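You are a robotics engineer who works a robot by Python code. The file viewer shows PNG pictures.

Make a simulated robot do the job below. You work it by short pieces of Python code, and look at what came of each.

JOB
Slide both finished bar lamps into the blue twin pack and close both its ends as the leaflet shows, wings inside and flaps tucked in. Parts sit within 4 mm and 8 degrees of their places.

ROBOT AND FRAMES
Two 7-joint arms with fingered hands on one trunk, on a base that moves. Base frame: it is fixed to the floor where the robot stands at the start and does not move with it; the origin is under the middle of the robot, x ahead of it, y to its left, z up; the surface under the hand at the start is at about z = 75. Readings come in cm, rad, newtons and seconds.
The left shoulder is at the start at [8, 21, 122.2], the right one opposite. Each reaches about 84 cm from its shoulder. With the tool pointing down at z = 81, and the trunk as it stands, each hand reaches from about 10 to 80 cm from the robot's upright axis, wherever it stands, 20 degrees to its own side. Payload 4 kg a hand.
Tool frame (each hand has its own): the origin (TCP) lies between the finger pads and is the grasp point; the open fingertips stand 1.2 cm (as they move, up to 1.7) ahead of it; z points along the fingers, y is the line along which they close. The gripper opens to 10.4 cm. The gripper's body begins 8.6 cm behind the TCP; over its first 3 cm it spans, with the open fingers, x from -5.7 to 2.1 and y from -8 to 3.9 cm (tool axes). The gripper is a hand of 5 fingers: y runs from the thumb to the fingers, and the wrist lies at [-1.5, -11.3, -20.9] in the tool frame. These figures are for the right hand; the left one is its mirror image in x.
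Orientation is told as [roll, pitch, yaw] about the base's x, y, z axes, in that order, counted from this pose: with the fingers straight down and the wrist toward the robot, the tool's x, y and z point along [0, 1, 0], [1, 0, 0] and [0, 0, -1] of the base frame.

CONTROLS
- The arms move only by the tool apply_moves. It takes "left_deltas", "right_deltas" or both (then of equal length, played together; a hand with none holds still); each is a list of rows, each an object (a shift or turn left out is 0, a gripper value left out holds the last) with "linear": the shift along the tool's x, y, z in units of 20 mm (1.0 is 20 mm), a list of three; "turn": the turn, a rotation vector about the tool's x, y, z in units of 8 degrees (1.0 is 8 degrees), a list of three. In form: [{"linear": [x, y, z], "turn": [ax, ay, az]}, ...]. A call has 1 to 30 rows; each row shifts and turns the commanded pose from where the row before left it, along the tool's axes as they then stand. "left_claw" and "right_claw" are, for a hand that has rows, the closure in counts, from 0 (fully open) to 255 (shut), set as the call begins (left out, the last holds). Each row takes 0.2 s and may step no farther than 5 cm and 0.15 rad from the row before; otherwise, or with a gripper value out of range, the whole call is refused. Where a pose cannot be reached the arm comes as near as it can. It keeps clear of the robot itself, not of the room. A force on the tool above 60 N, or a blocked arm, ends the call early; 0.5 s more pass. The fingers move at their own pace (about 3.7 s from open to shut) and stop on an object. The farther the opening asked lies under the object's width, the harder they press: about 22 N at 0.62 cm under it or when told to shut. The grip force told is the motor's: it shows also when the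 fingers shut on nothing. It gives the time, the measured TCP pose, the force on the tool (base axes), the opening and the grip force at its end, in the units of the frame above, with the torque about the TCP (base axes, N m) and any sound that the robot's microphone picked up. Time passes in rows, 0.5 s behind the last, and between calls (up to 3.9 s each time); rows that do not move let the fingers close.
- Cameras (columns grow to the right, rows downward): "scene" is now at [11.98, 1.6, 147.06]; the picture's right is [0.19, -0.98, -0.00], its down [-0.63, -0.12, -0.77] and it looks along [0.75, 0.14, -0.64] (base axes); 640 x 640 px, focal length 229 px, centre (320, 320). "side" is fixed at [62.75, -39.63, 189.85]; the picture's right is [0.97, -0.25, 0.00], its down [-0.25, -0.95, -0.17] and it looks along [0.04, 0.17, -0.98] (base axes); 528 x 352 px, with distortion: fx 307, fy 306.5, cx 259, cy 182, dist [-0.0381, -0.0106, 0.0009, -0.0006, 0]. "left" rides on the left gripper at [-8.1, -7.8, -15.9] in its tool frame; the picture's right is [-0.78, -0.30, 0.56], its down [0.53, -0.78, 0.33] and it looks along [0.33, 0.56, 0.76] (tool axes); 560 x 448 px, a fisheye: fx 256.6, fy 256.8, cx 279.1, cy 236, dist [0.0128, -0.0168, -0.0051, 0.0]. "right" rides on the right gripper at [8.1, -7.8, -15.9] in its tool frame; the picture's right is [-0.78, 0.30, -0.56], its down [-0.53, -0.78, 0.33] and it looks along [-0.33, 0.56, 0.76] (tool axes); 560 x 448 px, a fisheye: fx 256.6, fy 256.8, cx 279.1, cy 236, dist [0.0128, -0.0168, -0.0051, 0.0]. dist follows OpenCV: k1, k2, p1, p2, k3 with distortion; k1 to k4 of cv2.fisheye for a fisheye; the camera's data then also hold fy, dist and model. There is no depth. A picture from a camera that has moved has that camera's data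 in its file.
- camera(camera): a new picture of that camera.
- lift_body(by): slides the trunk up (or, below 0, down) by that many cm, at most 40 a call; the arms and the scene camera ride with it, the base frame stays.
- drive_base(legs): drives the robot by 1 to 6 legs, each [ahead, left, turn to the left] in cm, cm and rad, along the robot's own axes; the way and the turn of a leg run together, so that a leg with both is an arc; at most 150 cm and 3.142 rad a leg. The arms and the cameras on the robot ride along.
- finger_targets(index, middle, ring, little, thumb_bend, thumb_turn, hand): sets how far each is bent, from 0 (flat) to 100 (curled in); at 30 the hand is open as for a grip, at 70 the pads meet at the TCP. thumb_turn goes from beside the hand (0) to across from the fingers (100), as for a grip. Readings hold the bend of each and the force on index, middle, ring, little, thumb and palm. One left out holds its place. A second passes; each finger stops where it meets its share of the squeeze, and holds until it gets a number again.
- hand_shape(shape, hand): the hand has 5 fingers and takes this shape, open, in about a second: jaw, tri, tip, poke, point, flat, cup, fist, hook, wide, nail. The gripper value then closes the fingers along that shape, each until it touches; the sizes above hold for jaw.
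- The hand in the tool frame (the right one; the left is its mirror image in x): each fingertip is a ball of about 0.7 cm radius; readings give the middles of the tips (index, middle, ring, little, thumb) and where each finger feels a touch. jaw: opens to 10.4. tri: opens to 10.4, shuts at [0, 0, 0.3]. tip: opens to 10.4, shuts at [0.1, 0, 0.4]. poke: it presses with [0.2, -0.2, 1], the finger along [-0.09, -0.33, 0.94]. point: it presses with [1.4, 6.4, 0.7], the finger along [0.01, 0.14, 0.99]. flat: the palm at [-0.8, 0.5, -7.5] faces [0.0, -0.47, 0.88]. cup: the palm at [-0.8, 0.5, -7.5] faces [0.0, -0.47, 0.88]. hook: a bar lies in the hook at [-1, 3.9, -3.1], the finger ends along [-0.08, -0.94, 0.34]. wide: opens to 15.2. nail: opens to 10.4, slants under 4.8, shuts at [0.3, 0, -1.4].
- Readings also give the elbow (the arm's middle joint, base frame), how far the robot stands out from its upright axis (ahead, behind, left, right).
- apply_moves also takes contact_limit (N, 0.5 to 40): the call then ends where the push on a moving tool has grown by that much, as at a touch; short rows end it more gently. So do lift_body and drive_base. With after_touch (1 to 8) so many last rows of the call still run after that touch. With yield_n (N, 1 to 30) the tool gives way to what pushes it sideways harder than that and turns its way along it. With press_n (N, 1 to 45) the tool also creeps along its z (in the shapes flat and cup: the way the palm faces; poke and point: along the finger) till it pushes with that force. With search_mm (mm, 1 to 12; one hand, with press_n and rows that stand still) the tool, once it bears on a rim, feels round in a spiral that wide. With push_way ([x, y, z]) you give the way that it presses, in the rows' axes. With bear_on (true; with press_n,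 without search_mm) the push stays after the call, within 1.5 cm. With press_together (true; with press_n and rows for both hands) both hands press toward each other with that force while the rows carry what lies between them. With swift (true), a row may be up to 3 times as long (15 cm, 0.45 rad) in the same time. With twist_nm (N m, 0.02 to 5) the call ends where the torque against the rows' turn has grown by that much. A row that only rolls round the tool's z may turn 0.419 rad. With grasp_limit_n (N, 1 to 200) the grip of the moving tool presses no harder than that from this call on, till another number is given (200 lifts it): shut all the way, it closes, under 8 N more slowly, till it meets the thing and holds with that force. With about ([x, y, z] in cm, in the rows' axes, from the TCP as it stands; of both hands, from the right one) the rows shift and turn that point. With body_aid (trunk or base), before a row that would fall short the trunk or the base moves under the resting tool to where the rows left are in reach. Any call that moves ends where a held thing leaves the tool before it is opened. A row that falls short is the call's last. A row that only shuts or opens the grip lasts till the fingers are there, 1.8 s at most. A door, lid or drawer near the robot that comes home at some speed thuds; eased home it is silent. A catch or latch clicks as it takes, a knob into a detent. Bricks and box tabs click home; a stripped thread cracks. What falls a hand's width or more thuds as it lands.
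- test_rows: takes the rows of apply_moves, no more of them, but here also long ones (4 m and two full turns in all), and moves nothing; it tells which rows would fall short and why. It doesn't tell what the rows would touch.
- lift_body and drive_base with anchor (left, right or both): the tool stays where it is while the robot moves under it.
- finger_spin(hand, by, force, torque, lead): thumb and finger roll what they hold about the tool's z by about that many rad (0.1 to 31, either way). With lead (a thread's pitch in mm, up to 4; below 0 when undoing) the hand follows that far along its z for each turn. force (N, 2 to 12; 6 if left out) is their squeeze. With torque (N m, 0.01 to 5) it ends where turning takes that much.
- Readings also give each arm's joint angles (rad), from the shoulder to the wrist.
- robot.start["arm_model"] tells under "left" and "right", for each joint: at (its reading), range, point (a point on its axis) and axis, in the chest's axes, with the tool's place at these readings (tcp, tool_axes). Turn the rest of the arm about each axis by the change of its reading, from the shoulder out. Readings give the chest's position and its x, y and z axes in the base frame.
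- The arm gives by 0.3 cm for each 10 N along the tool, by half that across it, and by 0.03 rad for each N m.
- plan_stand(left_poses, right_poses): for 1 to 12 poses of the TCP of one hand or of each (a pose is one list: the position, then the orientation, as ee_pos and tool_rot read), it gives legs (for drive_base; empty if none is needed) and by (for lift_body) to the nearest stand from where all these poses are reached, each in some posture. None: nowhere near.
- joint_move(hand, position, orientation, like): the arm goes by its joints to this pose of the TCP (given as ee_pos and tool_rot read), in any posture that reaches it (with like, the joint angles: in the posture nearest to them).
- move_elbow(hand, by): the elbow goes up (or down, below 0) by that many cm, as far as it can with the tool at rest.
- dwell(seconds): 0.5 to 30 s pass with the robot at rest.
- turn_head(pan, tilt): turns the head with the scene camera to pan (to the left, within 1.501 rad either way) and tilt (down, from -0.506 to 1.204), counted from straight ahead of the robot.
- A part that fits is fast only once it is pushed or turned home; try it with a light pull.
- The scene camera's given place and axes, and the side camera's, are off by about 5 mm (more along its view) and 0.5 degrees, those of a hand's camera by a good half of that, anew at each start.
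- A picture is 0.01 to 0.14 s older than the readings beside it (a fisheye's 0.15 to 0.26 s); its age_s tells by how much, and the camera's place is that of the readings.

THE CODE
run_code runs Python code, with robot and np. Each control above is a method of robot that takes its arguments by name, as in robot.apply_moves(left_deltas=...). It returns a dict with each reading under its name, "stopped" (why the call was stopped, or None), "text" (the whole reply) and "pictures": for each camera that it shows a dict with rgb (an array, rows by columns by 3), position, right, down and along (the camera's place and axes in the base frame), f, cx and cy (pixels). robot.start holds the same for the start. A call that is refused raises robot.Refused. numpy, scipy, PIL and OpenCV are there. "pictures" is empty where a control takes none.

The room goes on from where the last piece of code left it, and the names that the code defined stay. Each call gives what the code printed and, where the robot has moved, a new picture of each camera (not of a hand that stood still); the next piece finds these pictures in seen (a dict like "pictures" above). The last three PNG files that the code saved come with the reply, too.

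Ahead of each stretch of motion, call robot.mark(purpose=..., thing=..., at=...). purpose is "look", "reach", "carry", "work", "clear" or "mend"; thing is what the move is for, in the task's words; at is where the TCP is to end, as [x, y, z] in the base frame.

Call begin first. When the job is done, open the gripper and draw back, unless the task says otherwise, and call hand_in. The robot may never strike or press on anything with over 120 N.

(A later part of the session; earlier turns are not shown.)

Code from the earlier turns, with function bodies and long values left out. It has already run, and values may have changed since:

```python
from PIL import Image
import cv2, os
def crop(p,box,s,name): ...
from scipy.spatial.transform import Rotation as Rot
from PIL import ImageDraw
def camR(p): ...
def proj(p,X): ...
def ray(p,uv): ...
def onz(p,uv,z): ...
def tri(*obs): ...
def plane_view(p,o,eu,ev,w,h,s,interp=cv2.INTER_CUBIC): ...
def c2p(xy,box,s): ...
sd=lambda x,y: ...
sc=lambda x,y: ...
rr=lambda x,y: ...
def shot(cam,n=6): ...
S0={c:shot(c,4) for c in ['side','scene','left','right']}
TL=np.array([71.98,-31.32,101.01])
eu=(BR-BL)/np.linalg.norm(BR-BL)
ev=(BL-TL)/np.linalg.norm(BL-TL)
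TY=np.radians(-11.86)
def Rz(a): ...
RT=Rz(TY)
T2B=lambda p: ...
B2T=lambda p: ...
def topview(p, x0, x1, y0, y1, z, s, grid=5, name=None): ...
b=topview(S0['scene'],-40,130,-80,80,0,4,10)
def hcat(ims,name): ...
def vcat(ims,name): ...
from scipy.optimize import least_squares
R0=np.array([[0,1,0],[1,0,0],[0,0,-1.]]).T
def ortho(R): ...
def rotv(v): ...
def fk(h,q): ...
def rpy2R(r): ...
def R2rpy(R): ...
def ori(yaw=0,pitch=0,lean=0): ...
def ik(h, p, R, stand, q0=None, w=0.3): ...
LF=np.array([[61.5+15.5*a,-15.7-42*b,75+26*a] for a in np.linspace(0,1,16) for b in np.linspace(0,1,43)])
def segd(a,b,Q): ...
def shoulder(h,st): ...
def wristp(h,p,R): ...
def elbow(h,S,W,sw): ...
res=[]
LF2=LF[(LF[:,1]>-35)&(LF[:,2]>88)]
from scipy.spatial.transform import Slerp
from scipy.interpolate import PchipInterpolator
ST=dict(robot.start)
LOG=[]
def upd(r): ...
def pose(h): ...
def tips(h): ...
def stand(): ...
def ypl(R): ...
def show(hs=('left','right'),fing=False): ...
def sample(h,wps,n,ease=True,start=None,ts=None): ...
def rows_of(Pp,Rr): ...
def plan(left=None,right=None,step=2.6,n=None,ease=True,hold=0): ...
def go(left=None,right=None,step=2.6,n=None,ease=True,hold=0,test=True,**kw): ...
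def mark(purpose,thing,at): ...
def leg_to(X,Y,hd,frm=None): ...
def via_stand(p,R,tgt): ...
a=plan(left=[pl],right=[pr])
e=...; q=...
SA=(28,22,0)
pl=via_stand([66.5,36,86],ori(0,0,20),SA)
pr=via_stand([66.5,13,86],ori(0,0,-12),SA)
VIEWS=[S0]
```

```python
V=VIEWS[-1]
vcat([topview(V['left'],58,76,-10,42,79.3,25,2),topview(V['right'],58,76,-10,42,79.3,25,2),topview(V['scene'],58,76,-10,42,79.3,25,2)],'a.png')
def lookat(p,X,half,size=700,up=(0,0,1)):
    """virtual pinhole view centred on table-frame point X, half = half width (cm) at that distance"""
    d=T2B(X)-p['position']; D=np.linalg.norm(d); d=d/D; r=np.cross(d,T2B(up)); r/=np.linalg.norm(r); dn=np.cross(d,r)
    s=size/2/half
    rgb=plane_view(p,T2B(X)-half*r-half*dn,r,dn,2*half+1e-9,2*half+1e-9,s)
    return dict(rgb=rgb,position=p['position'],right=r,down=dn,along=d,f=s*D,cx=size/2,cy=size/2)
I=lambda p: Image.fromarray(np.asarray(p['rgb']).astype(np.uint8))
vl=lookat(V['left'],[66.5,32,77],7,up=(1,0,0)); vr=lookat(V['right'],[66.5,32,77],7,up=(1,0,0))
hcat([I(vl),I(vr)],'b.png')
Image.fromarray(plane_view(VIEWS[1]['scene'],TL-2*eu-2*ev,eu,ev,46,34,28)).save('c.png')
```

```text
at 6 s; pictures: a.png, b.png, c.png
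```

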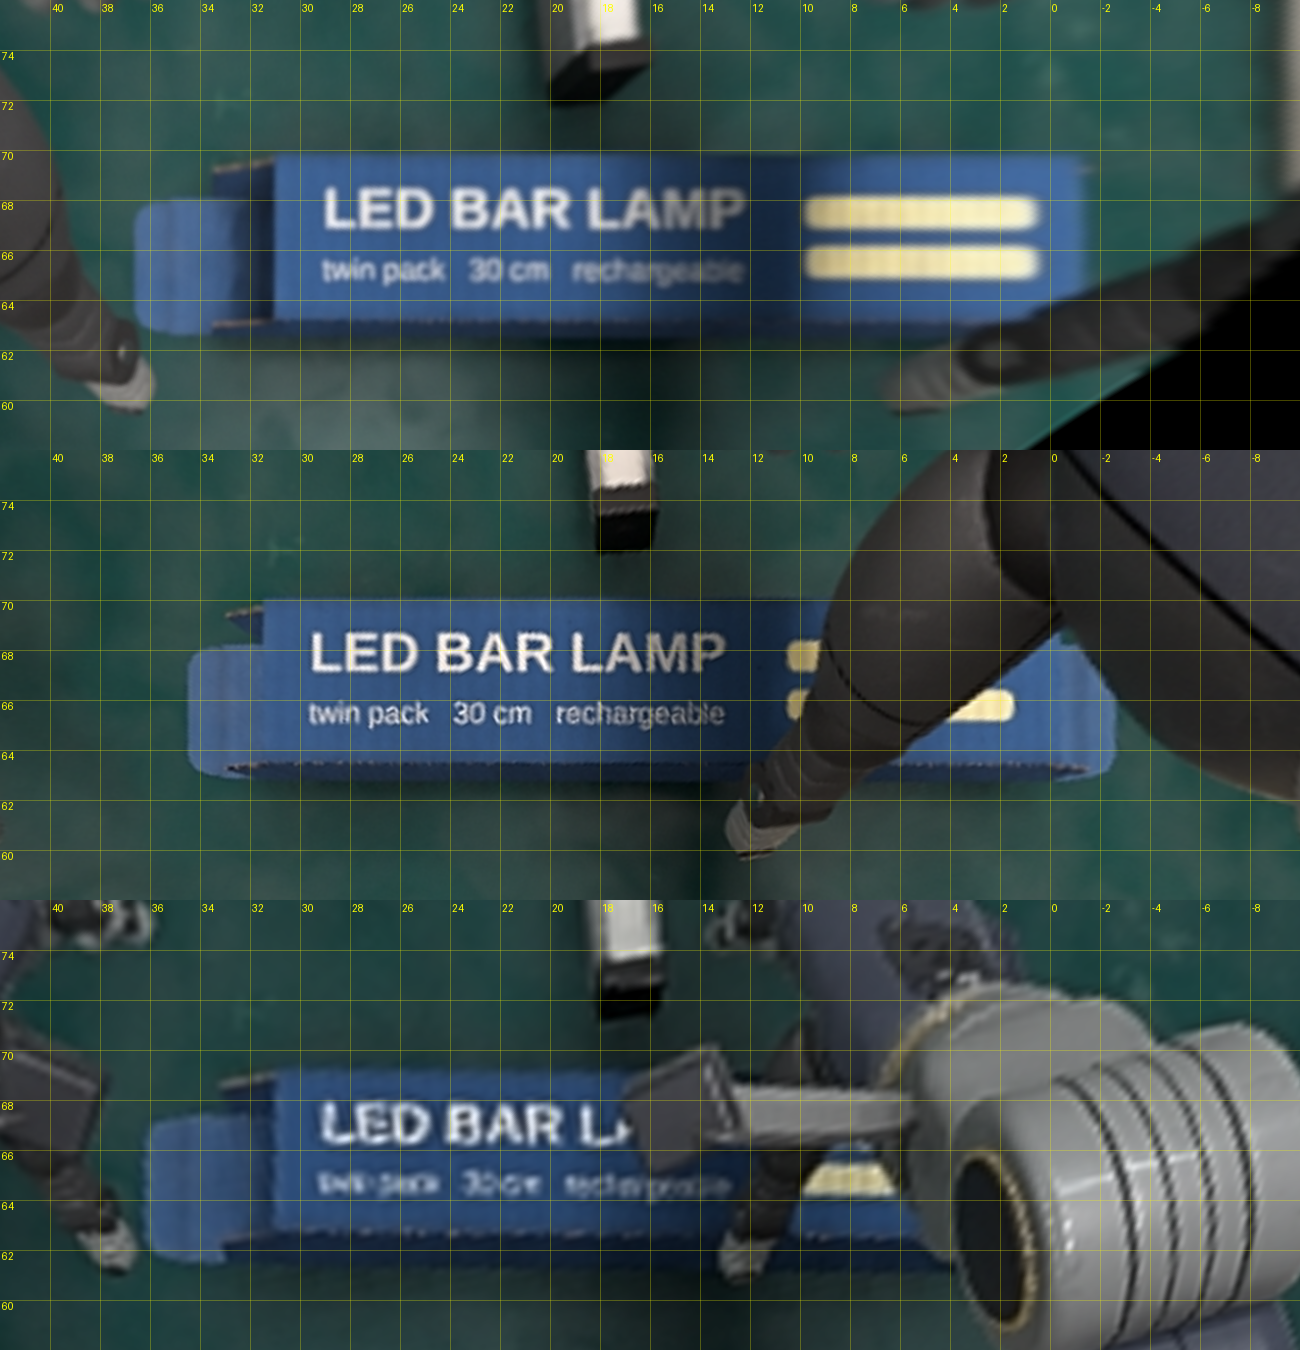

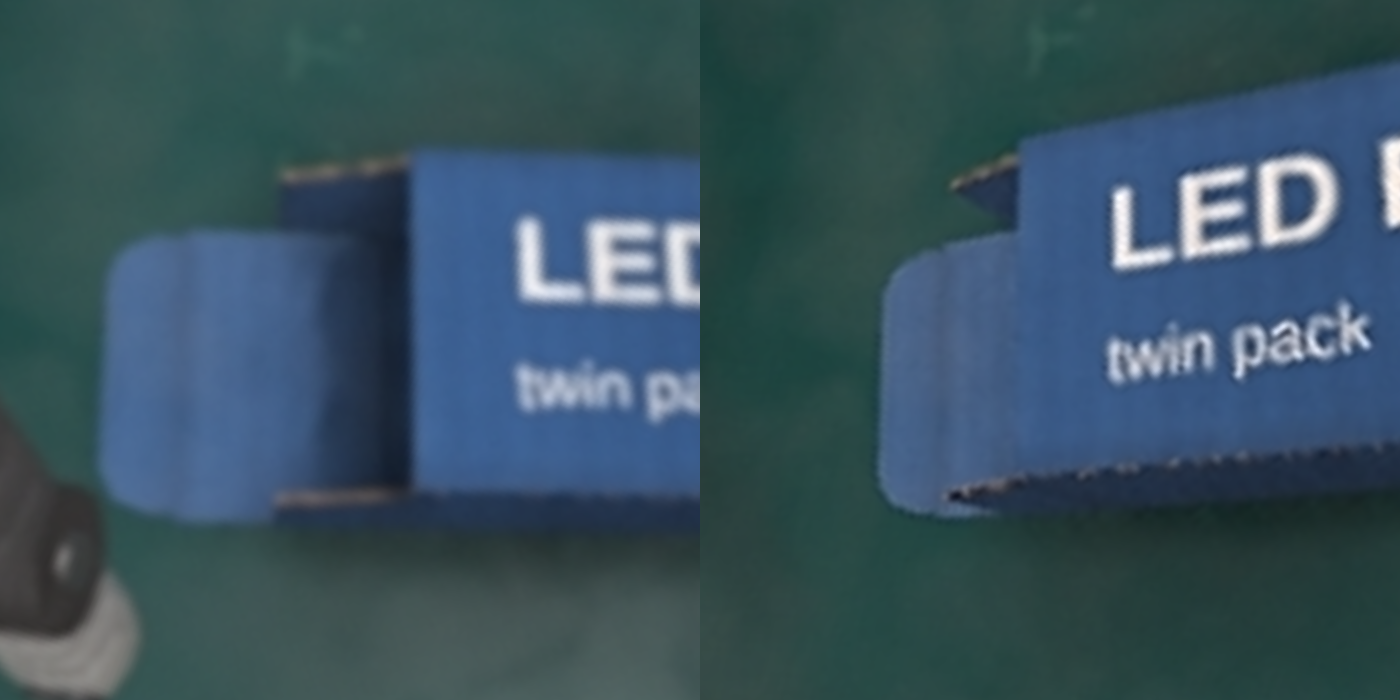

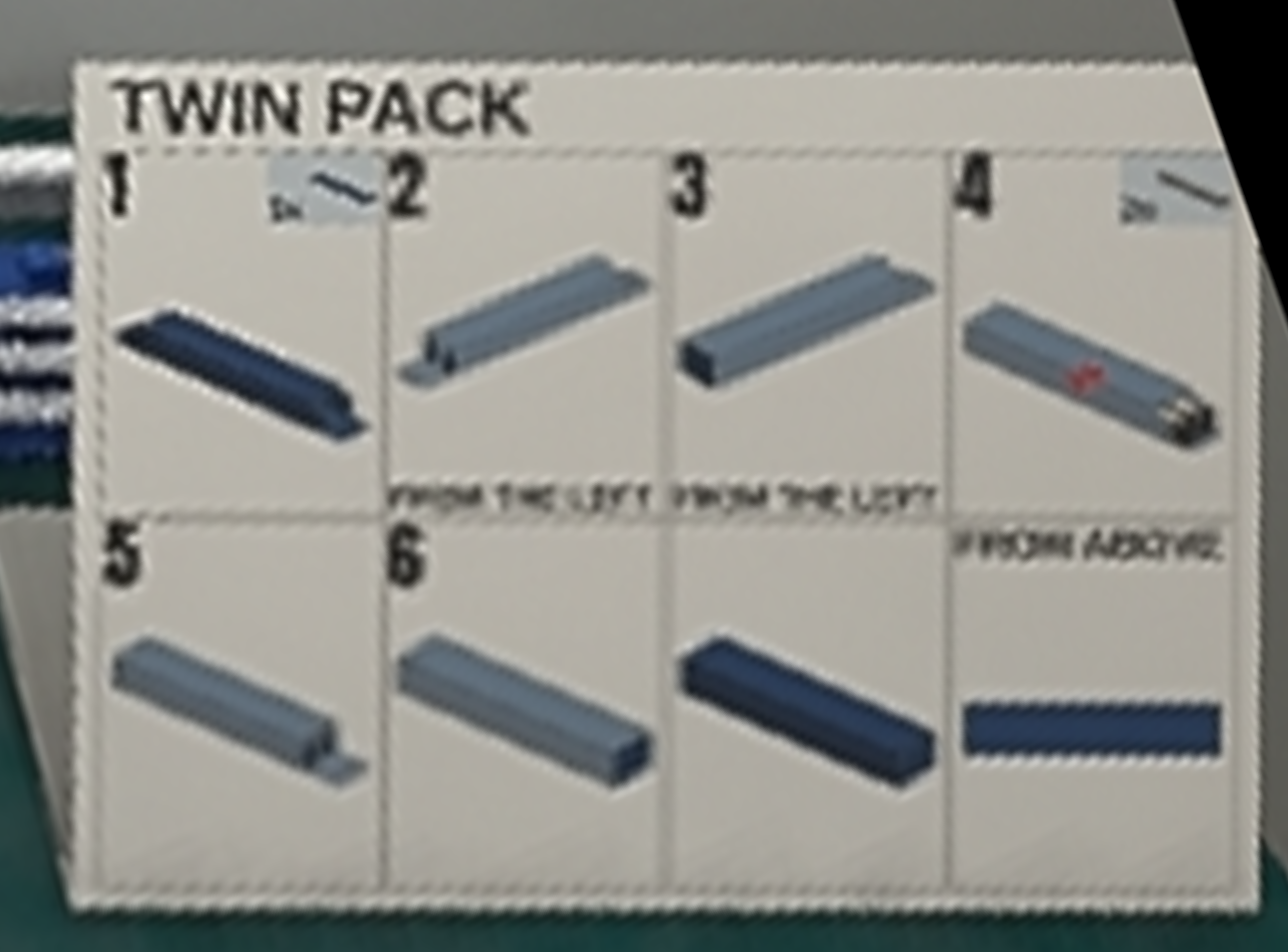

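```python
def rect(p,x0,x1,y0,y1,z,s):
    return plane_view(p,T2B([x1,y1,z]),T2B([0,-1,0]),T2B([-1,0,0]),y1-y0,x1-x0,s).astype(np.float32)
def match(pa,pb,X,Y,z,hx,hy,s,mg,blur):
    A=rect(pa,X-hx,X+hx,Y-hy,Y+hy,z,s)[...,:2].mean(2); B=rect(pb,X-hx-mg,X+hx+mg,Y-hy-mg,Y+hy+mg,z,s)[...,:2].mean(2)
    f=lambda M: cv2.GaussianBlur(M,(0,0),blur*s)/(cv2.GaussianBlur(M,(0,0),blur*s*8)+3)
    c=cv2.matchTemplate(f(B),f(A),cv2.TM_CCOEFF_NORMED); i,j=np.unravel_index(c.argmax(),c.shape)
    if i in(0,c.shape[0]-1) or j in (0,c.shape[1]-1): return None,0
    di=.5*(c[i-1,j]-c[i+1,j])/(c[i-1,j]-2*c[i,j]+c[i+1,j]); dj=.5*(c[i,j-1]-c[i,j+1])/(c[i,j-1]-2*c[i,j]+c[i,j+1])
    return np.array([X+mg-(i+di)/s,Y+mg-(j+dj)/s,z]),c[i,j]
keys=[(0,'side')]+[(i,c) for i in range(3) for c in('left','right')]+[(1,'scene'),(2,'scene')]
OBS=[]; PTS=[]
for Y in (27.5,23,19,15,9,2.5):
    ref=(2,'left'); pid=len(PTS); PTS.append([66.5,Y,'top']); o=[]
    for k in keys:
        X,c=match(VIEWS[2]['left'],VIEWS[k[0]][k[1]],66.5,Y,79.3,2.5,2.5,20,2,0.12)
        if c>0.72: OBS.append((k,pid,proj(VIEWS[k[0]][k[1]],T2B(X)),0.35)); o.append((k,(X[:2]-[66.5,Y]).round(2).tolist(),round(float(c),2)))
    print(Y,o)
cnt={k:0 for k in keys}
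for X0 in np.arange(60,106,7.5):
  for Y0 in np.arange(-10,47,7.):
    if (X0<76 and -11<Y0<42) or (10<Y0<28) or (X0>78 and Y0<2): continue
    o=[]
    for k in keys:
        X,c=match(VIEWS[0]['right'],VIEWS[k[0]][k[1]],X0,Y0,75,4,4,8,2.5,0.3)
        if c>0.7: o.append((k,len(PTS),proj(VIEWS[k[0]][k[1]],T2B(X)),0.5))
    if len(o)>=3:
        OBS+=o; PTS.append([X0,Y0,'tab'])
        for a in o: cnt[a[0]]+=1
print(len(PTS),cnt)
def circ(im,p,X,r,col=(255,0,0)):
    d=ImageDraw.Draw(im); Xb=T2B(X); v=Xb-p['position']; v/=np.linalg.norm(v); a=np.cross(v,[0.3,0.2,1]); a/=np.linalg.norm(a); b=np.cross(v,a)
    t=np.linspace(0,2*np.pi,40)[:,None]; d.line([tuple(q) for q in proj(p,Xb+r*(np.cos(t)*a+np.sin(t)*b))],fill=col)
ims=[]; FT=[]
for c in('left','right'):
    row=[]
    for h in ('left','right'):
        for i in (0,4):
            v=lookat(V[c],tips(h)[i],2.5,340,up=(1,0,0.3)); im=I(v); FT.append((c,h,i,v))
            for t in tips(h): circ(im,v,t,0.7)
            row.append(im)
    ims.append(hcat(row,'a.png'))
vcat(ims,'a.png')
```

```text
27.5 [((0, 'side'), [-0.31, 0.86], 0.91), ((0, 'left'), [0.52, 0.12], 0.92), ((0, 'right'), [0.09, 0.89], 0.98), ((1, 'left'), [1.29, 0.21], 0.89), ((1, 'right'), [0.74, 0.9], 0.96), ((2, 'left'), [0.0, 0.0], 0.99), ((2, 'right'), [0.25, 0.57], 0.97), ((1, 'scene'), [-0.54, -0.28], 0.86), ((2, 'scene'), [-0.55, 0.13], 0.95)]
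23 [((0, 'side'), [-0.28, 1.01], 0.91), ((0, 'left'), [0.51, 0.13], 0.94), ((0, 'right'), [0.09, 0.96], 0.98), ((1, 'left'), [1.27, 0.15], 0.91), ((1, 'right'), [0.74, 0.93], 0.96), ((2, 'left'), [0.01, 0.0], 0.99), ((2, 'right'), [0.26, 0.63], 0.96), ((1, 'scene'), [-0.61, -0.19], 0.91), ((2, 'scene'), [-0.58, 0.22], 0.96)]
19 [((0, 'side'), [-0.25, 1.1], 0.92), ((0, 'left'), [0.5, 0.14], 0.95), ((0, 'right'), [0.11, 1.01], 0.97), ((1, 'left'), [1.25, 0.08], 0.93), ((1, 'right'), [0.75, 0.96], 0.97), ((2, 'left'), [0.01, 0.0], 0.99), ((2, 'right'), [0.26, 0.67], 0.95), ((1, 'scene'), [-0.62, -0.06], 0.92), ((2, 'scene'), [-0.61, 0.32], 0.93)]
15 [((0, 'side'), [-0.27, 1.18], 0.9), ((0, 'left'), [0.49, 0.15], 0.93), ((0, 'right'), [0.11, 1.07], 0.93), ((1, 'left'), [1.25, 0.04], 0.91), ((1, 'right'), [0.76, 1.0], 0.94), ((2, 'left'), [0.0, -0.0], 0.98), ((2, 'right'), [0.27, 0.72], 0.94), ((1, 'scene'), [-0.67, 0.04], 0.9)]
9 [((0, 'side'), [-0.26, 1.32], 0.98), ((0, 'left'), [0.44, 0.21], 0.99), ((0, 'right'), [0.12, 1.12], 0.96), ((1, 'left'), [1.22, -0.03], 0.96), ((1, 'right'), [0.78, 1.01], 0.97), ((2, 'left'), [0.0, -0.0], 0.99), ((1, 'scene'), [-0.73, 0.19], 0.96)]
2.5 [((0, 'side'), [-0.25, 1.66], 0.97), ((0, 'left'), [0.42, 0.29], 0.99), ((0, 'right'), [0.12, 1.4], 0.97), ((1, 'left'), [1.21, -0.07], 0.96), ((1, 'right'), [0.79, 1.18], 0.98), ((2, 'left'), [-0.0, -0.04], 0.99), ((1, 'scene'), [-0.76, 0.58], 0.97)]
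20 {(0, 'side'): 13, (0, 'left'): 13, (0, 'right'): 14, (1, 'left'): 11, (1, 'right'): 14, (2, 'left'): 9, (2, 'right'): 10, (1, 'scene'): 11, (2, 'scene'): 7}
at 6 s; pictures: a.png
```

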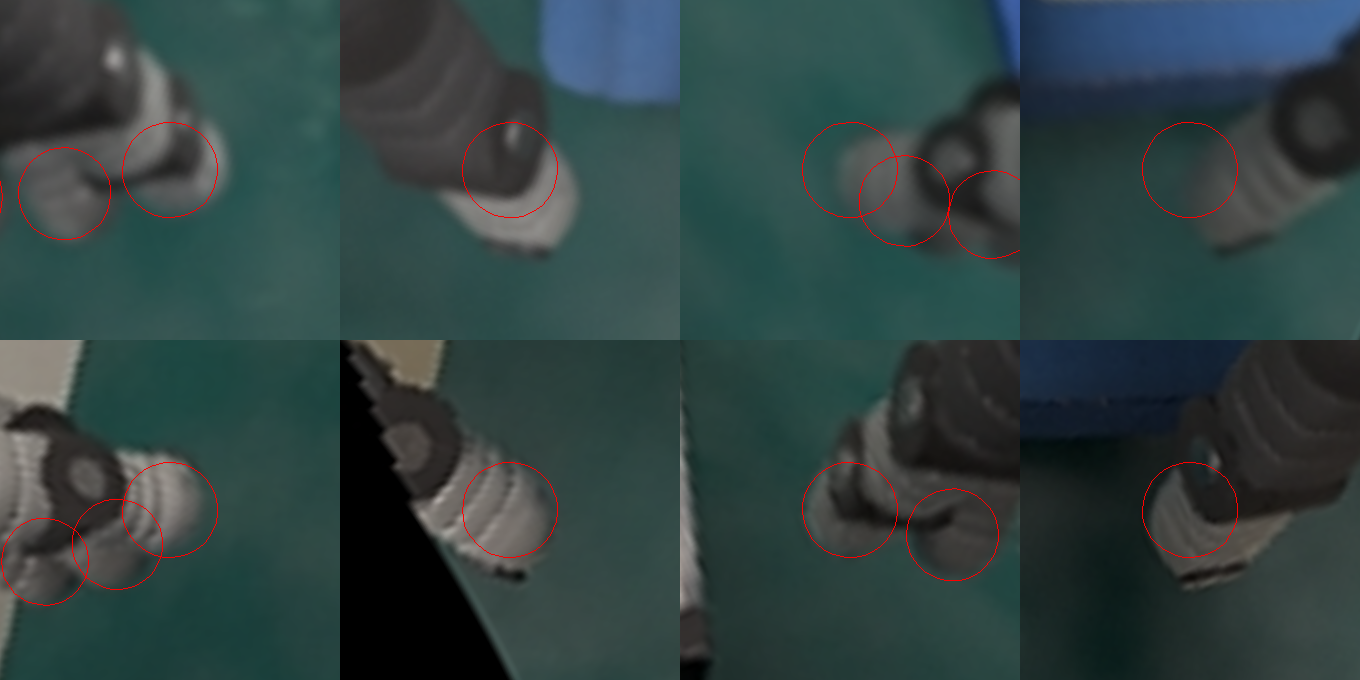

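```python
ftpx=[(180,168),(185,190),(205,180),(223,197),(162,162),(163,180),(173,172),(180,178)]
FOBS=[((2,c),T2B(tips(h)[i]),proj(V[c],V[c]['position']+20*ray(v,px)),1.3) for (c,h,i,v),px in zip(FT,ftpx)]
CAMS=['left','right','scene','side']
def adj(p,x):
    q=dict(p); R=camR(p); q['position']=p['position']+R@x[:3]; R=R@rotv(x[3:6]); q['right'],q['down'],q['along']=R.T; return q
def ba(keys,OBS,FOBS,PTS):
    nk=len(keys); nP=len(PTS)
    def un(x): return x[:24].reshape(4,6),x[24:24+6*nk].reshape(nk,6),x[24+6*nk:-2].reshape(nP,2),x[-2],x[-1]
    sig=np.array([[.2]*3+[.004]*3]*2+[[.35,.35,.7]+[.006]*3]*2)
    def f(x):
        cm,vw,pt,zt,zb=un(x); r=[(cm/sig).ravel(),(vw/np.array([.06]*3+[.0015]*3)).ravel(),[(zb-75)/.3]]
        for j,k in enumerate(keys):
            p=adj(VIEWS[k[0]][k[1]],cm[CAMS.index(k[1])]+vw[j])
            o=[a for a in OBS if a[0]==k]; o2=[a for a in FOBS if a[0]==k]
            X=[T2B([*pt[a[1]],zt if PTS[a[1]][2]=='top' else zb]) for a in o]+[a[1] for a in o2]
            if X:
                e=((proj(p,np.array(X))-np.array([a[2] for a in o+o2]))/np.array([a[3] for a in o+o2])[:,None]).ravel()
                r.append(np.sign(e)*np.sqrt(4*np.log1p(e*e/4)))
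        return np.concatenate(r)
    x0=np.r_[np.zeros(24+6*nk),np.array([a[:2] for a in PTS],float).ravel(),79.3,75]
    s=least_squares(f,x0,x_scale='jac',max_nfev=200); C=np.linalg.inv(s.jac.T@s.jac)
    return un(s.x),un(np.sqrt(np.diag(C))),np.sqrt(np.mean(s.fun**2))
sol,sdv,rms=ba(keys,OBS,FOBS,PTS)
print(rms); print(np.c_[sol[0][:,:3],np.degrees(sol[0][:,3:])]); print(np.c_[sdv[0][:,:3],np.degrees(sdv[0][:,3:])]); print(sol[3:],sdv[3:]); print(np.c_[sol[1][:,:3],np.degrees(sol[1][:,3:])])
CAL=dict(zip(CAMS,sol[0]))
cv_=lambda i,c: adj(VIEWS[i][c],CAL[c]+(sol[1][keys.index((i,c))] if (i,c) in keys else 0))
ZT=sol[3]
vcat([topview(cv_(2,'left'),60,74,-10,42,ZT,25,2),topview(cv_(2,'right'),60,74,-10,42,ZT,25,2),topview(cv_(0,'right'),60,74,-10,42,ZT,25,2)],'a.png')
```

```text
0.446936340779243
[[-0.27 -0.03  0.54 -0.26 -0.04  0.01]
 [ 0.09  0.01  0.16 -0.12 -0.15  0.08]
 [-0.13 -0.2   0.04  0.42 -0.2  -0.29]
 [ 0.06  0.11 -0.6  -0.17  0.16  0.16]]
[[0.08 0.08 0.09 0.11 0.09 0.1 ]
 [0.08 0.08 0.09 0.11 0.1  0.09]
 [0.23 0.25 0.22 0.16 0.15 0.17]
 [0.3  0.3  0.38 0.17 0.17 0.16]]
(np.float64(79.48795947771582), np.float64(74.95503234390347)) (np.float64(0.08648490529746014), np.float64(0.11941264873277889))
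[[ 0.    0.   -0.   -0.01  0.01  0.01]
 [ 0.02 -0.    0.03 -0.01  0.05  0.01]
 [ 0.05 -0.02  0.05 -0.04  0.09  0.01]
 [-0.06  0.02  0.05 -0.1  -0.07 -0.05]
 [-0.02  0.02  0.    0.01 -0.06 -0.01]
 [ 0.02 -0.02 -0.03  0.07  0.01  0.04]
 [-0.03  0.01 -0.03  0.01 -0.05  0.01]
 [-0.    0.   -0.    0.   -0.01 -0.01]
 [-0.   -0.01  0.    0.02 -0.01 -0.01]]
at 6 s; pictures: a.png
```

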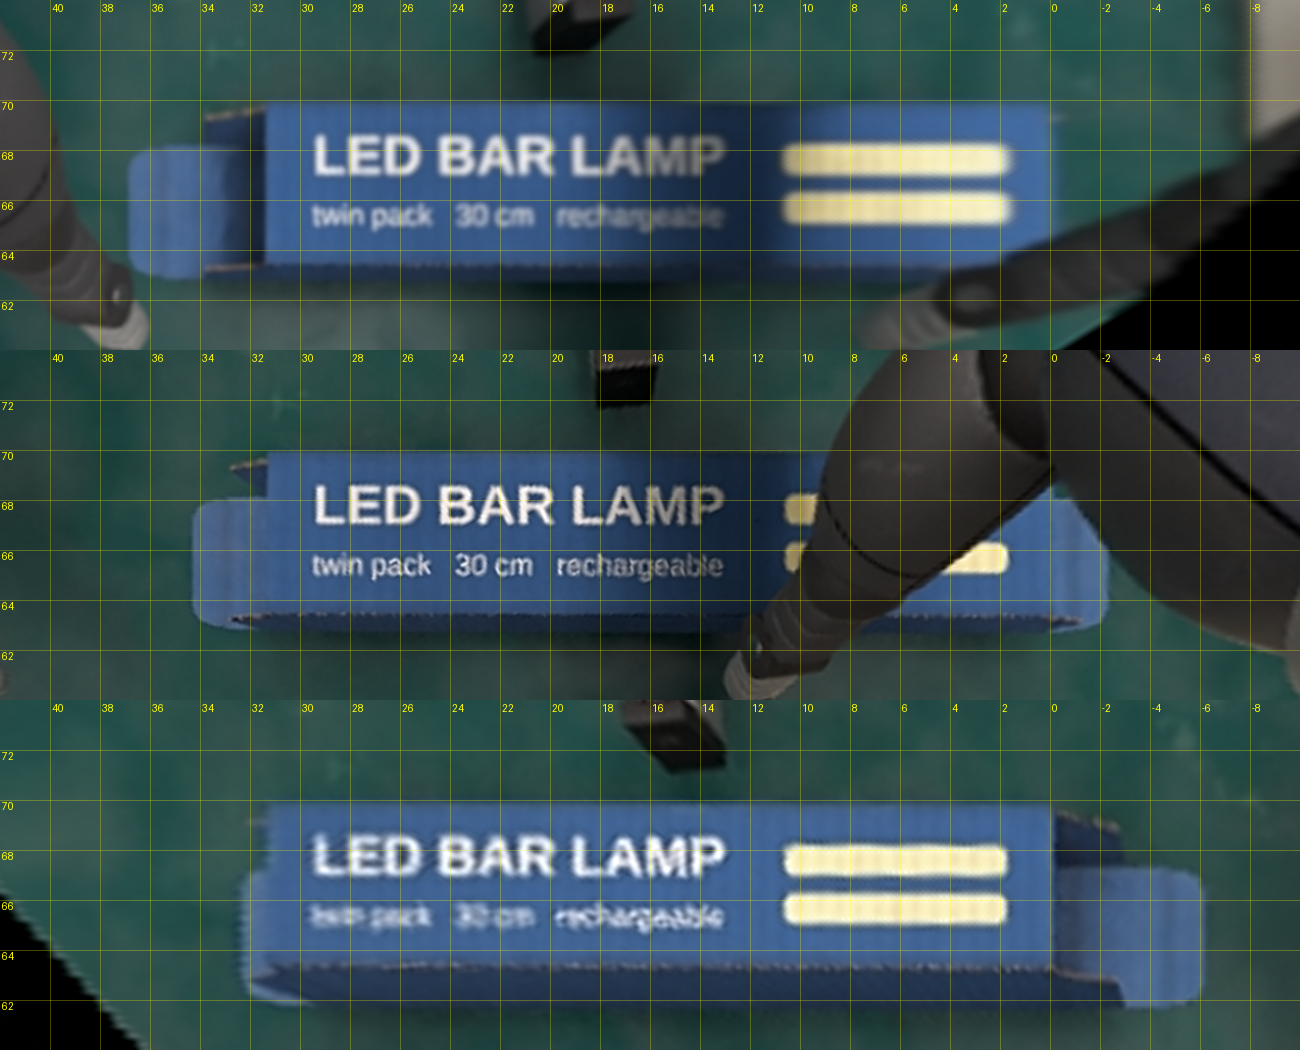

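```python
def sideview(p,o,eu,u0,u1,z0,z1,s,grid=1):
    o=np.array([o[0],o[1],0.]); eu=np.asarray(eu,float)
    im=Image.fromarray(plane_view(p,T2B(o+u0*eu+[0,0,z1]),T2B(eu),[0,0,-1],u1-u0,z1-z0,s)); d=ImageDraw.Draw(im,'RGBA')
    for z in np.arange(np.ceil(z0/grid)*grid,z1,grid): d.line([(0,(z1-z)*s),(im.width,(z1-z)*s)],fill=(255,255,0,70)); d.text((2,(z1-z)*s),f'{z:g}',fill=(255,255,0,255))
    for u in np.arange(np.ceil(u0/grid)*grid,u1,grid): d.line([((u-u0)*s,0),((u-u0)*s,im.height)],fill=(255,255,0,70)); d.text(((u-u0)*s+2,2),f'{u:g}',fill=(255,255,0,255))
    return im
r1=hcat([topview(cv_(2,'left'),62,71,30,39,75.12,48,1),topview(cv_(2,'right'),62,71,30,39,75.12,48,1),topview(cv_(0,'right'),62,71,-8,1,75.12,48,1)],'a.png')
r2=hcat([sideview(cv_(2,'left'),[69.85,0],[0,1,0],29,38,74,81,48),sideview(cv_(0,'right'),[69.85,0],[0,-1,0],-2,7,74,81,48),sideview(cv_(1,'right'),[63.4,0],[0,-1,0],-2,7,74,81,48)],'a.png')
vcat([r1,r2],'a.png')
hcat([topview(cv_(2,'right'),70,106,12,24,78.6,26,1),topview(cv_(2,'left'),70,106,12,24,78.6,26,1),topview(cv_(0,'right'),70,106,12,24,78.6,26,1),topview(cv_(0,'side'),70,106,12,24,78.6,26,1)],'b.png')
r1=hcat([I(lookat(cv_(2,'right'),[74,17,77],4,440)),I(lookat(cv_(2,'left'),[74,17,77],4,440)),I(lookat(cv_(0,'right'),[74,17,77],4,440))],'c.png')
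r2=hcat([I(lookat(cv_(2,'right'),[102,-18,77],5,440)),I(lookat(cv_(2,'left'),[102,19,77],5,440)),I(lookat(cv_(0,'right'),[102,19,77],5,440))],'c.png')
vcat([r1,r2],'c.png')
```

```text
at 6 s; pictures: a.png, b.png, c.png
```

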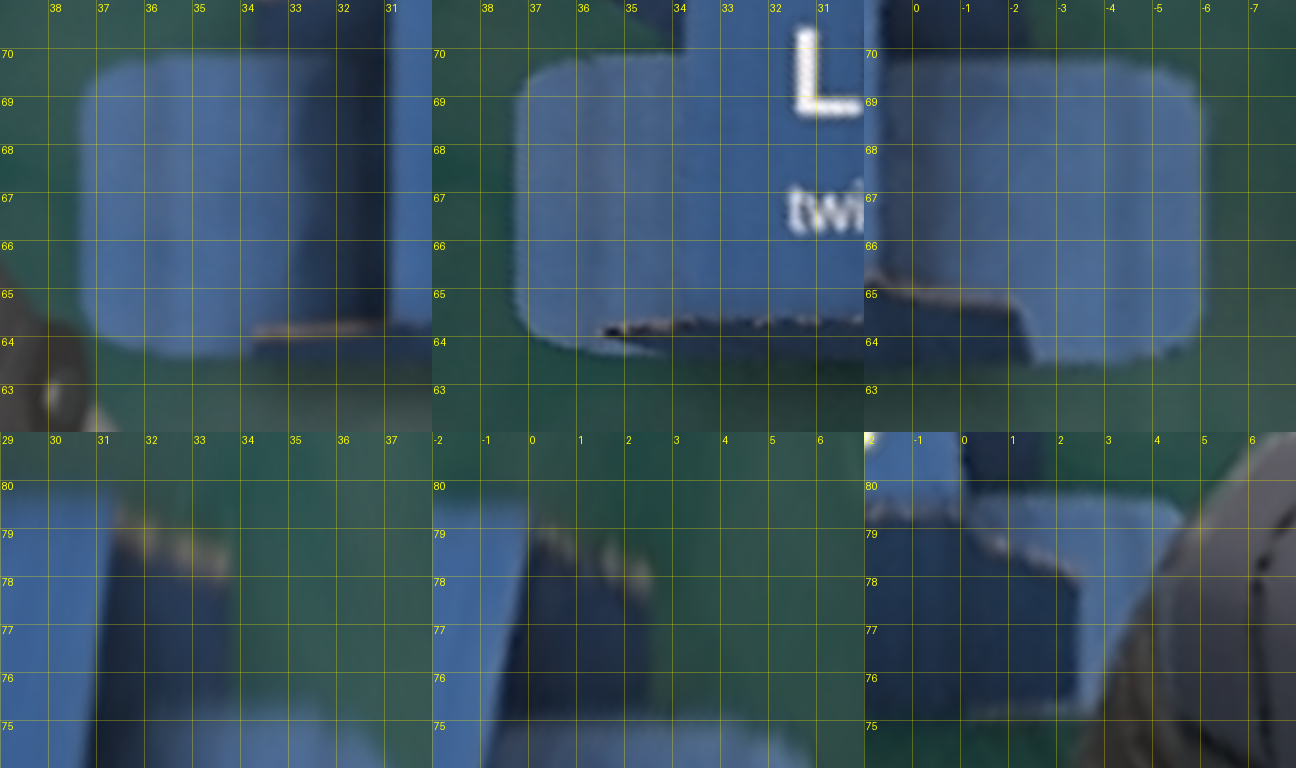

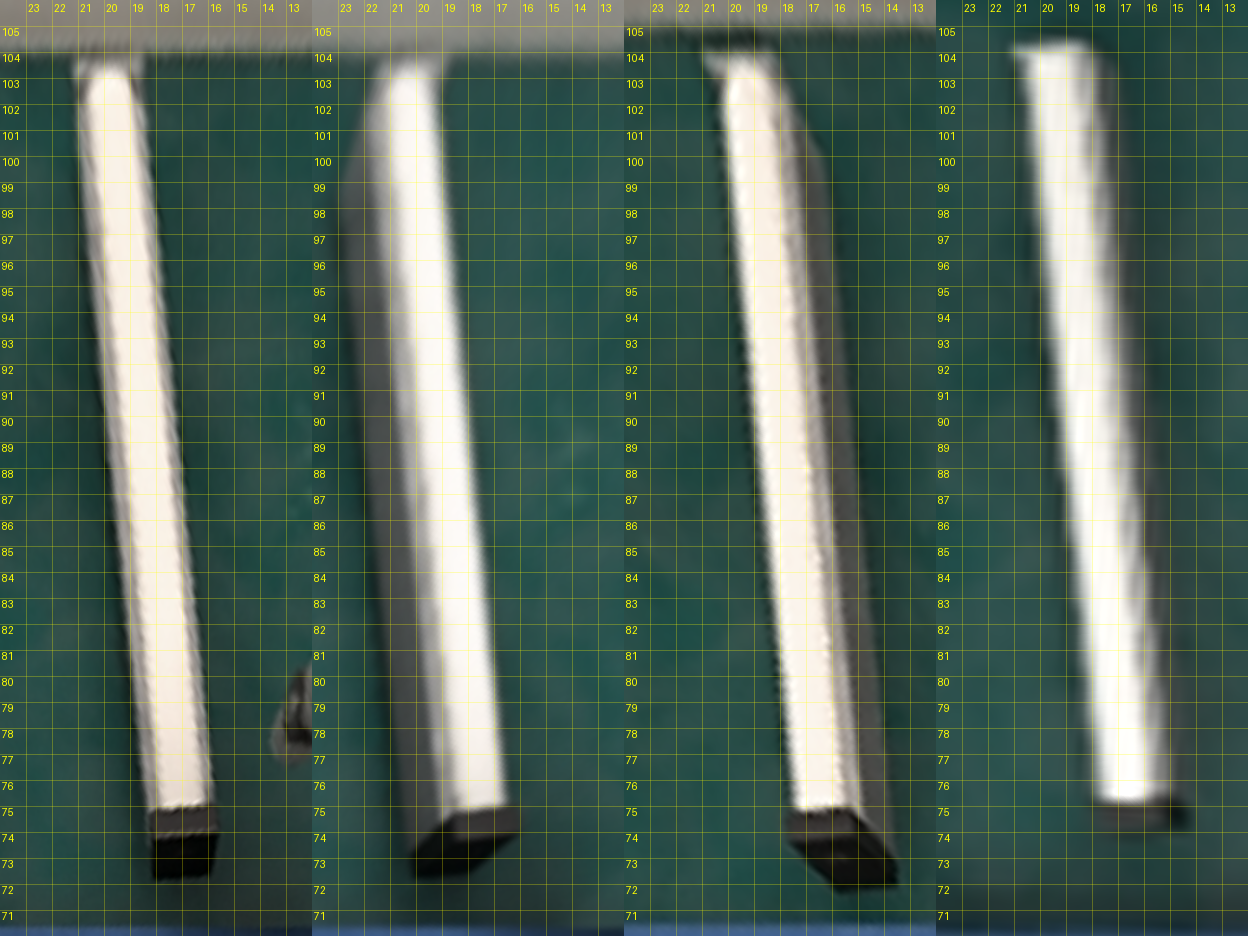

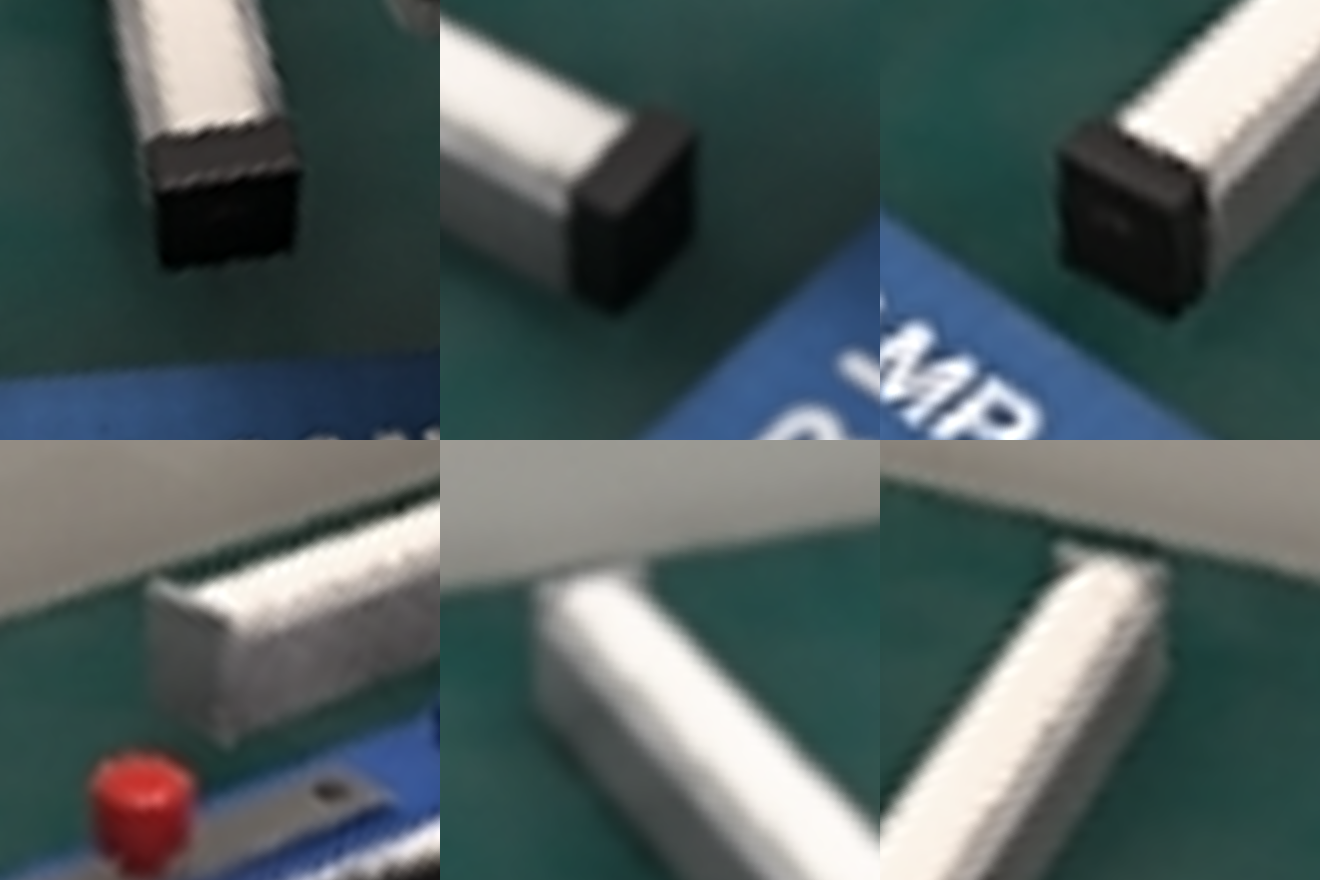

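```python
claw=lambda w:int(round(np.clip(255*(1-w/10.4),0,255)))
def cam(c,n=3): return adj(shot(c,n),CAL[c])
REF=cv_(2,'right'); REFL=cv_(2,'left'); REF0=cv_(0,'right')
mark('reach','blue twin pack',[66.63,13,78.1])
go(left=[([66.63,33.8,81],ori(0,0,20)),([66.63,33.45,77.8],ori(0,0,20))],right=[([66.63,13,82],ori(0,0,-12)),([66.63,13,78.1],ori(0,0,-12))],step=1.3,left_claw=claw(8.2),right_claw=claw(8.2)); show(fing=True)
upd(robot.apply_moves(right_deltas=[{'linear':[0,0,0]}]*3,right_claw=255,grasp_limit_n=9)); show('right',True)
```

```text
t 7.6 stopped None stand [ 27.9   22.61   0.11 122.18] []
left p [66.67 33.54 77.93] ypl [ 0.11 -0.   19.94] F [-0.03  0.61  0.2 ] M [ 0.01 -0.04  0.01] w 8.01 gf 0.0 ff [0.0, 0.0, 0.0, 0.1, 0.1, 0.0] bend [39.0, 39.0, 38.0, 39.0, 39.0, 98.0]
   q [-0.05 -0.3  -0.01  1.9   0.29 -0.94  0.09] elb [25.29 43.81 94.24] []
   tips tool [[-0.58, 4.88, 0.4], [1.03, 4.89, 0.43], [2.72, 4.91, 0.01], [4.3, 4.86, -1.54], [-0.01, -4.73, 0.3]]
   tips T [[71.55, 32.87, 77.75], [71.56, 34.37, 77.17], [71.58, 36.1, 76.99], [71.52, 38.12, 77.91], [61.94, 33.42, 77.65]]
right p [66.42 12.94 78.  ] ypl [ -0.06  -0.17 -11.92] F [ 0.28 -0.35  0.2 ] M [0.   0.   0.03] w 8.08 gf 0.1 ff [0.1, 0.0, 0.0, 0.0, 0.1, 0.1] bend [39.0, 38.0, 39.0, 38.0, 39.0, 99.0]
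   q [-0.18 -0.27 -0.09  1.92 -0.02 -0.98  0.34] elb [26.25 -0.42 93.89] []
   tips tool [[0.59, 4.8, 0.46], [-1.11, 4.8, 0.41], [-2.66, 4.86, 0.05], [-4.33, 4.95, -1.57], [0.0, -4.7, 0.26]]
   tips T [[71.22, 13.6, 77.66], [71.22, 11.93, 77.36], [71.27, 10.34, 77.39], [71.37, 8.37, 78.63], [61.72, 13.0, 77.76]]
t 9.3 stopped None stand [ 27.9   22.61   0.11 122.18] []
right p [66.44 12.94 78.04] ypl [ -0.06  -0.11 -11.92] F [-0.66 -0.75 -0.6 ] M [-0.   -0.03  0.  ] w 5.83 gf 9.6 ff [4.7, 1.9, 1.5, 1.0, 9.2, 0.0] bend [48.0, 48.0, 49.0, 52.0, 48.0, 99.0]
   q [-0.18 -0.27 -0.09  1.93 -0.02 -0.98  0.34] elb [26.25 -0.42 93.89] ['right_touch: [[0.64, 3.09, 0.39], [-1.06, 2.88, 0.35], [-2.67, 2.92, 0.11], [-4.34, 2.78, -1.22], [0.11, -3.35, 0.32]]']
   tips tool [[0.63, 3.66, 0.45], [-1.08, 3.51, 0.36], [-2.7, 3.41, 0.01], [-4.29, 3.35, -1.21], [0.15, -4.11, 0.3]]
   tips T [[70.1, 13.65, 77.72], [69.95, 11.95, 77.46], [69.84, 10.3, 77.47], [69.78, 8.49, 78.33], [62.33, 13.15, 77.79]]
at 9 s; pictures: scene, right, left, side
```

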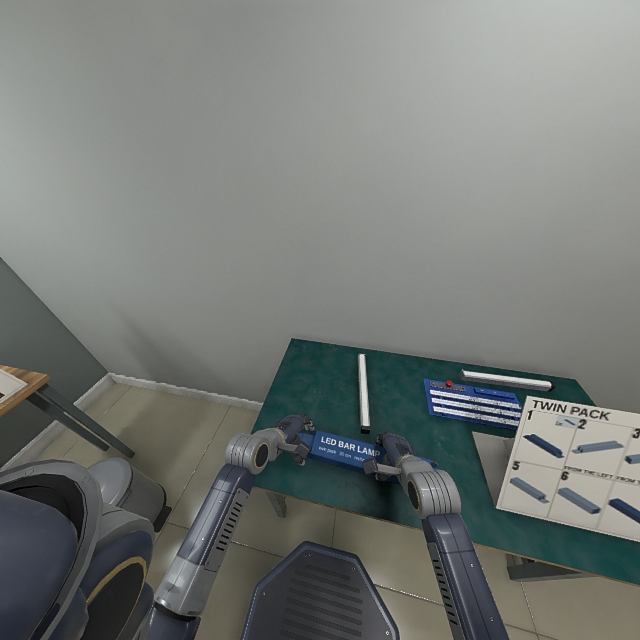

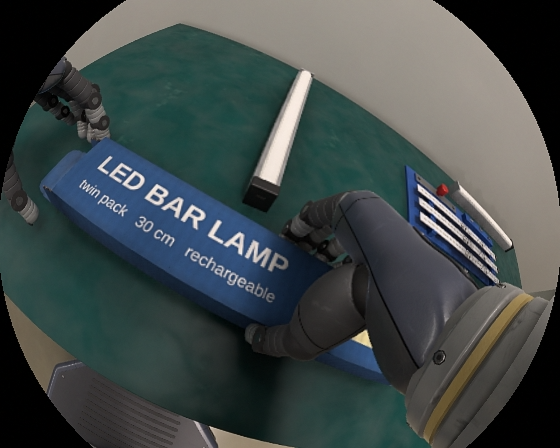

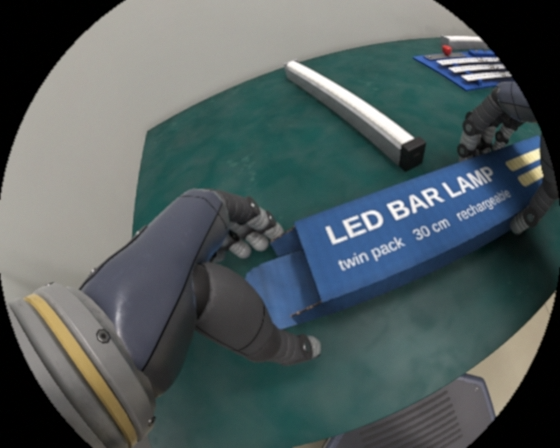

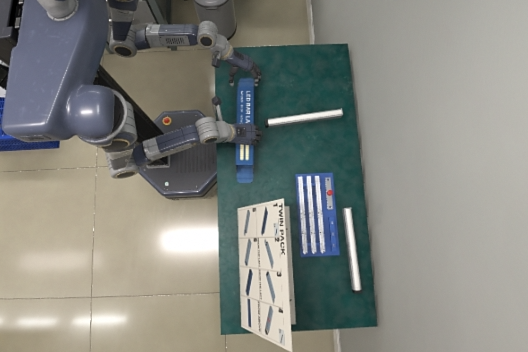

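```python
CW,CL,CH=6.55,31.55,4.5; FL,FTk=4.33,1.65
C0=np.array([66.63,15.57,ZT-CH,-0.1,0,0])   # x,y,z,yaw,rx,ry (deg)
def cR(c): return Rz(np.radians(c[3]))@rotv(np.radians([c[4],c[5],0]))
def c2t(c,X): return np.asarray(X,float)@cR(c).T+c[:3]
def t2c(c,X): return (np.asarray(X,float)-c[:3])@cR(c)
SS=10
gx,gy=np.meshgrid(np.arange(3.0,-3.01,-1/SS),np.arange(15.3,-15.31,-1/SS),indexing='ij'); GR=np.stack([gx,gy,np.full_like(gx,CH)],-1)
def tex(p,c):
    q=proj(p,T2B(c2t(c,GR))).astype(np.float32)
    from scipy.ndimage import map_coordinates
    return np.stack([map_coordinates(np.asarray(p['rgb'],float)[...,k],[q[...,1],q[...,0]],order=1) for k in (0,2)],-1)
def feat(T,b): 
    g=lambda M,s: cv2.GaussianBlur(M,(0,0),s*SS)
    F=g(T[...,0],b)/(g(T[...,2],max(b,0.5))+8); return F-g(F,max(0.9,2.5*b))
TREF=np.where((gy>-3.6)[...,None],tex(REF,C0),tex(REFL,C0))
def track(ps,c0,dof=(0,1,3),yr=(-15.3,15.3),blurs=(0.7,0.35,0.14)):
    c=np.array(c0,float); dof=list(dof); ps=ps if isinstance(ps,list) else [ps]; yrs=yr if isinstance(yr,list) else [yr]*len(ps)
    for b in blurs:
        Fr=feat(TREF,b)
        def f(x):
            cc=c.copy(); cc[dof]+=x; o=[]
            for p,y in zip(ps,yrs):
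                m=(gy>y[0])&(gy<y[1]); F=feat(tex(p,cc),b)[m]; o.append((F/F.std()-Fr[m]/Fr[m].std())[::3])
            return np.concatenate(o)
        def jac(x): return np.stack([(f(x+0.02*e)-f(x-0.02*e))/0.04 for e in np.eye(len(x))],1)
        s=least_squares(f,np.zeros(len(dof)),jac,loss='soft_l1',f_scale=0.5,max_nfev=15,xtol=1e-3,ftol=1e-4); c[dof]+=s.x
    return c,round(float(np.sqrt(np.mean(s.fun**2))),2)
def wire(end,wa=0,wb=0,al=0,ph=0):
    """lines in the carton frame; end=+1 left, -1 right"""
    E=lambda w,s,z:[w,end*(CL/2+s),z]; h=CW/2; L=[]
    L.append([E(-h,-6,CH),E(-h,0,CH),E(h,0,CH),E(h,-6,CH)]); L.append([E(-h,0,CH),E(-h,0,0),E(h,0,0),E(h,0,CH)])
    for sg,a in((-1,wa),(1,wb)):
        if a is None: continue
        a=np.radians(a); w=sg*(3.2-2.4*np.sin(a)); s=2.4*np.cos(a); L.append([E(sg*3.2,0,4.05),E(w,s,3.05),E(w,s,.25),E(sg*3.2,0,.2)])
    if al is not None:
        a=np.radians(al); b=np.radians(al+ph); K=np.array([FL*np.cos(a),.08+FL*np.sin(a)]); d=np.array([np.cos(b),np.sin(b)])
        L.append([E(-3.17,0,.08),E(-3.17,*K),E(3.17,*K),E(3.17,0,.08)])
        L.append([E(-3.1,*K),E(-3.0,*(K+.8*d)),E(-2.7,*(K+1.35*d)),E(-2.1,*(K+FTk*d)),E(2.1,*(K+FTk*d)),E(2.7,*(K+1.35*d)),E(3.0,*(K+.8*d)),E(3.1,*K)])
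    return L
def overlay(v,c,L,col=(255,255,0,170),im=None):
    im=I(v) if im is None else im; d=ImageDraw.Draw(im,'RGBA')
    for l in L: d.line([tuple(q) for q in proj(v,T2B(c2t(c,l)))],fill=col)
    return im
def endview(p,c,end,half=6,size=650,s=1.5): return lookat(p,c2t(c,[0,end*(CL/2+s),2.5]),half,size,up=cR(c)@[1,0,0.6])
pL,pR=cam('left'),cam('right')
print(track(pL,C0,yr=(-3,15)),track(pR,C0,yr=(-2,15)))
C,e=track([pL,pR],C0,dof=range(6),yr=(-2,15)); print(C,e)
vl,vr=endview(pL,C,1),endview(pR,C,1)
a,b=overlay(vl,C,wire(1)),overlay(vr,C,wire(1))
for t in tips('left'): circ(a,vl,t,.7); circ(b,vr,t,.7)
hcat([a,b],'a.png'); print(t2c(C,tips('left'))-[0,CL/2,0])
```

```text
Traceback (most recent call last):
  File "code16", line 47, in <module>
    print(track(pL,C0,yr=(-3,15)),track(pR,C0,yr=(-2,15)))
          ~~~~~^^^^^^^^^^^^^^^^^^
  File "code16", line 20, in track
    Fr=feat(TREF,b)
  File "code16", line 15, in feat
    F=g(T[...,0],b)/(g(T[...,2],max(b,0.5))+8); return F-g(F,max(0.9,2.5*b))
                       ~^^^^^^^
IndexError: index 2 is out of bounds for axis 2 with size 2
at 9 s; pictures: none, as the robot has not moved
```

```python
def feat(T,b): 
    g=lambda M,s: cv2.GaussianBlur(np.ascontiguousarray(M),(0,0),s*SS)
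    F=g(T[...,0],b)/(g(T[...,1],max(b,0.5))+8); return F-g(F,max(0.9,2.5*b))
print(track(pL,C0,yr=(-3,15)),track(pR,C0,yr=(-2,15)))
C,e=track([pL,pR],C0,dof=range(6),yr=(-2,15)); print(C,e)
vl,vr=endview(pL,C,1),endview(pR,C,1)
a,b=overlay(vl,C,wire(1)),overlay(vr,C,wire(1))
for t in tips('left'): circ(a,vl,t,.7); circ(b,vr,t,.7)
hcat([a,b],'a.png'); print(t2c(C,tips('left'))-[0,CL/2,0])
```

```text
(array([66.12, 15.56, 74.99, -3.21,  0.  ,  0.  ]), 0.15) (array([66.17, 15.57, 74.99, -2.97,  0.  ,  0.  ]), 0.11)
[66.24 15.59 74.95 -2.87  0.43 -0.97] 0.13
[[ 4.49  1.78  2.65]
 [ 4.41  3.28  2.06]
 [ 4.34  5.01  1.87]
 [ 4.19  7.02  2.78]
 [-5.13  1.83  2.69]]
at 9 s; pictures: a.png
```

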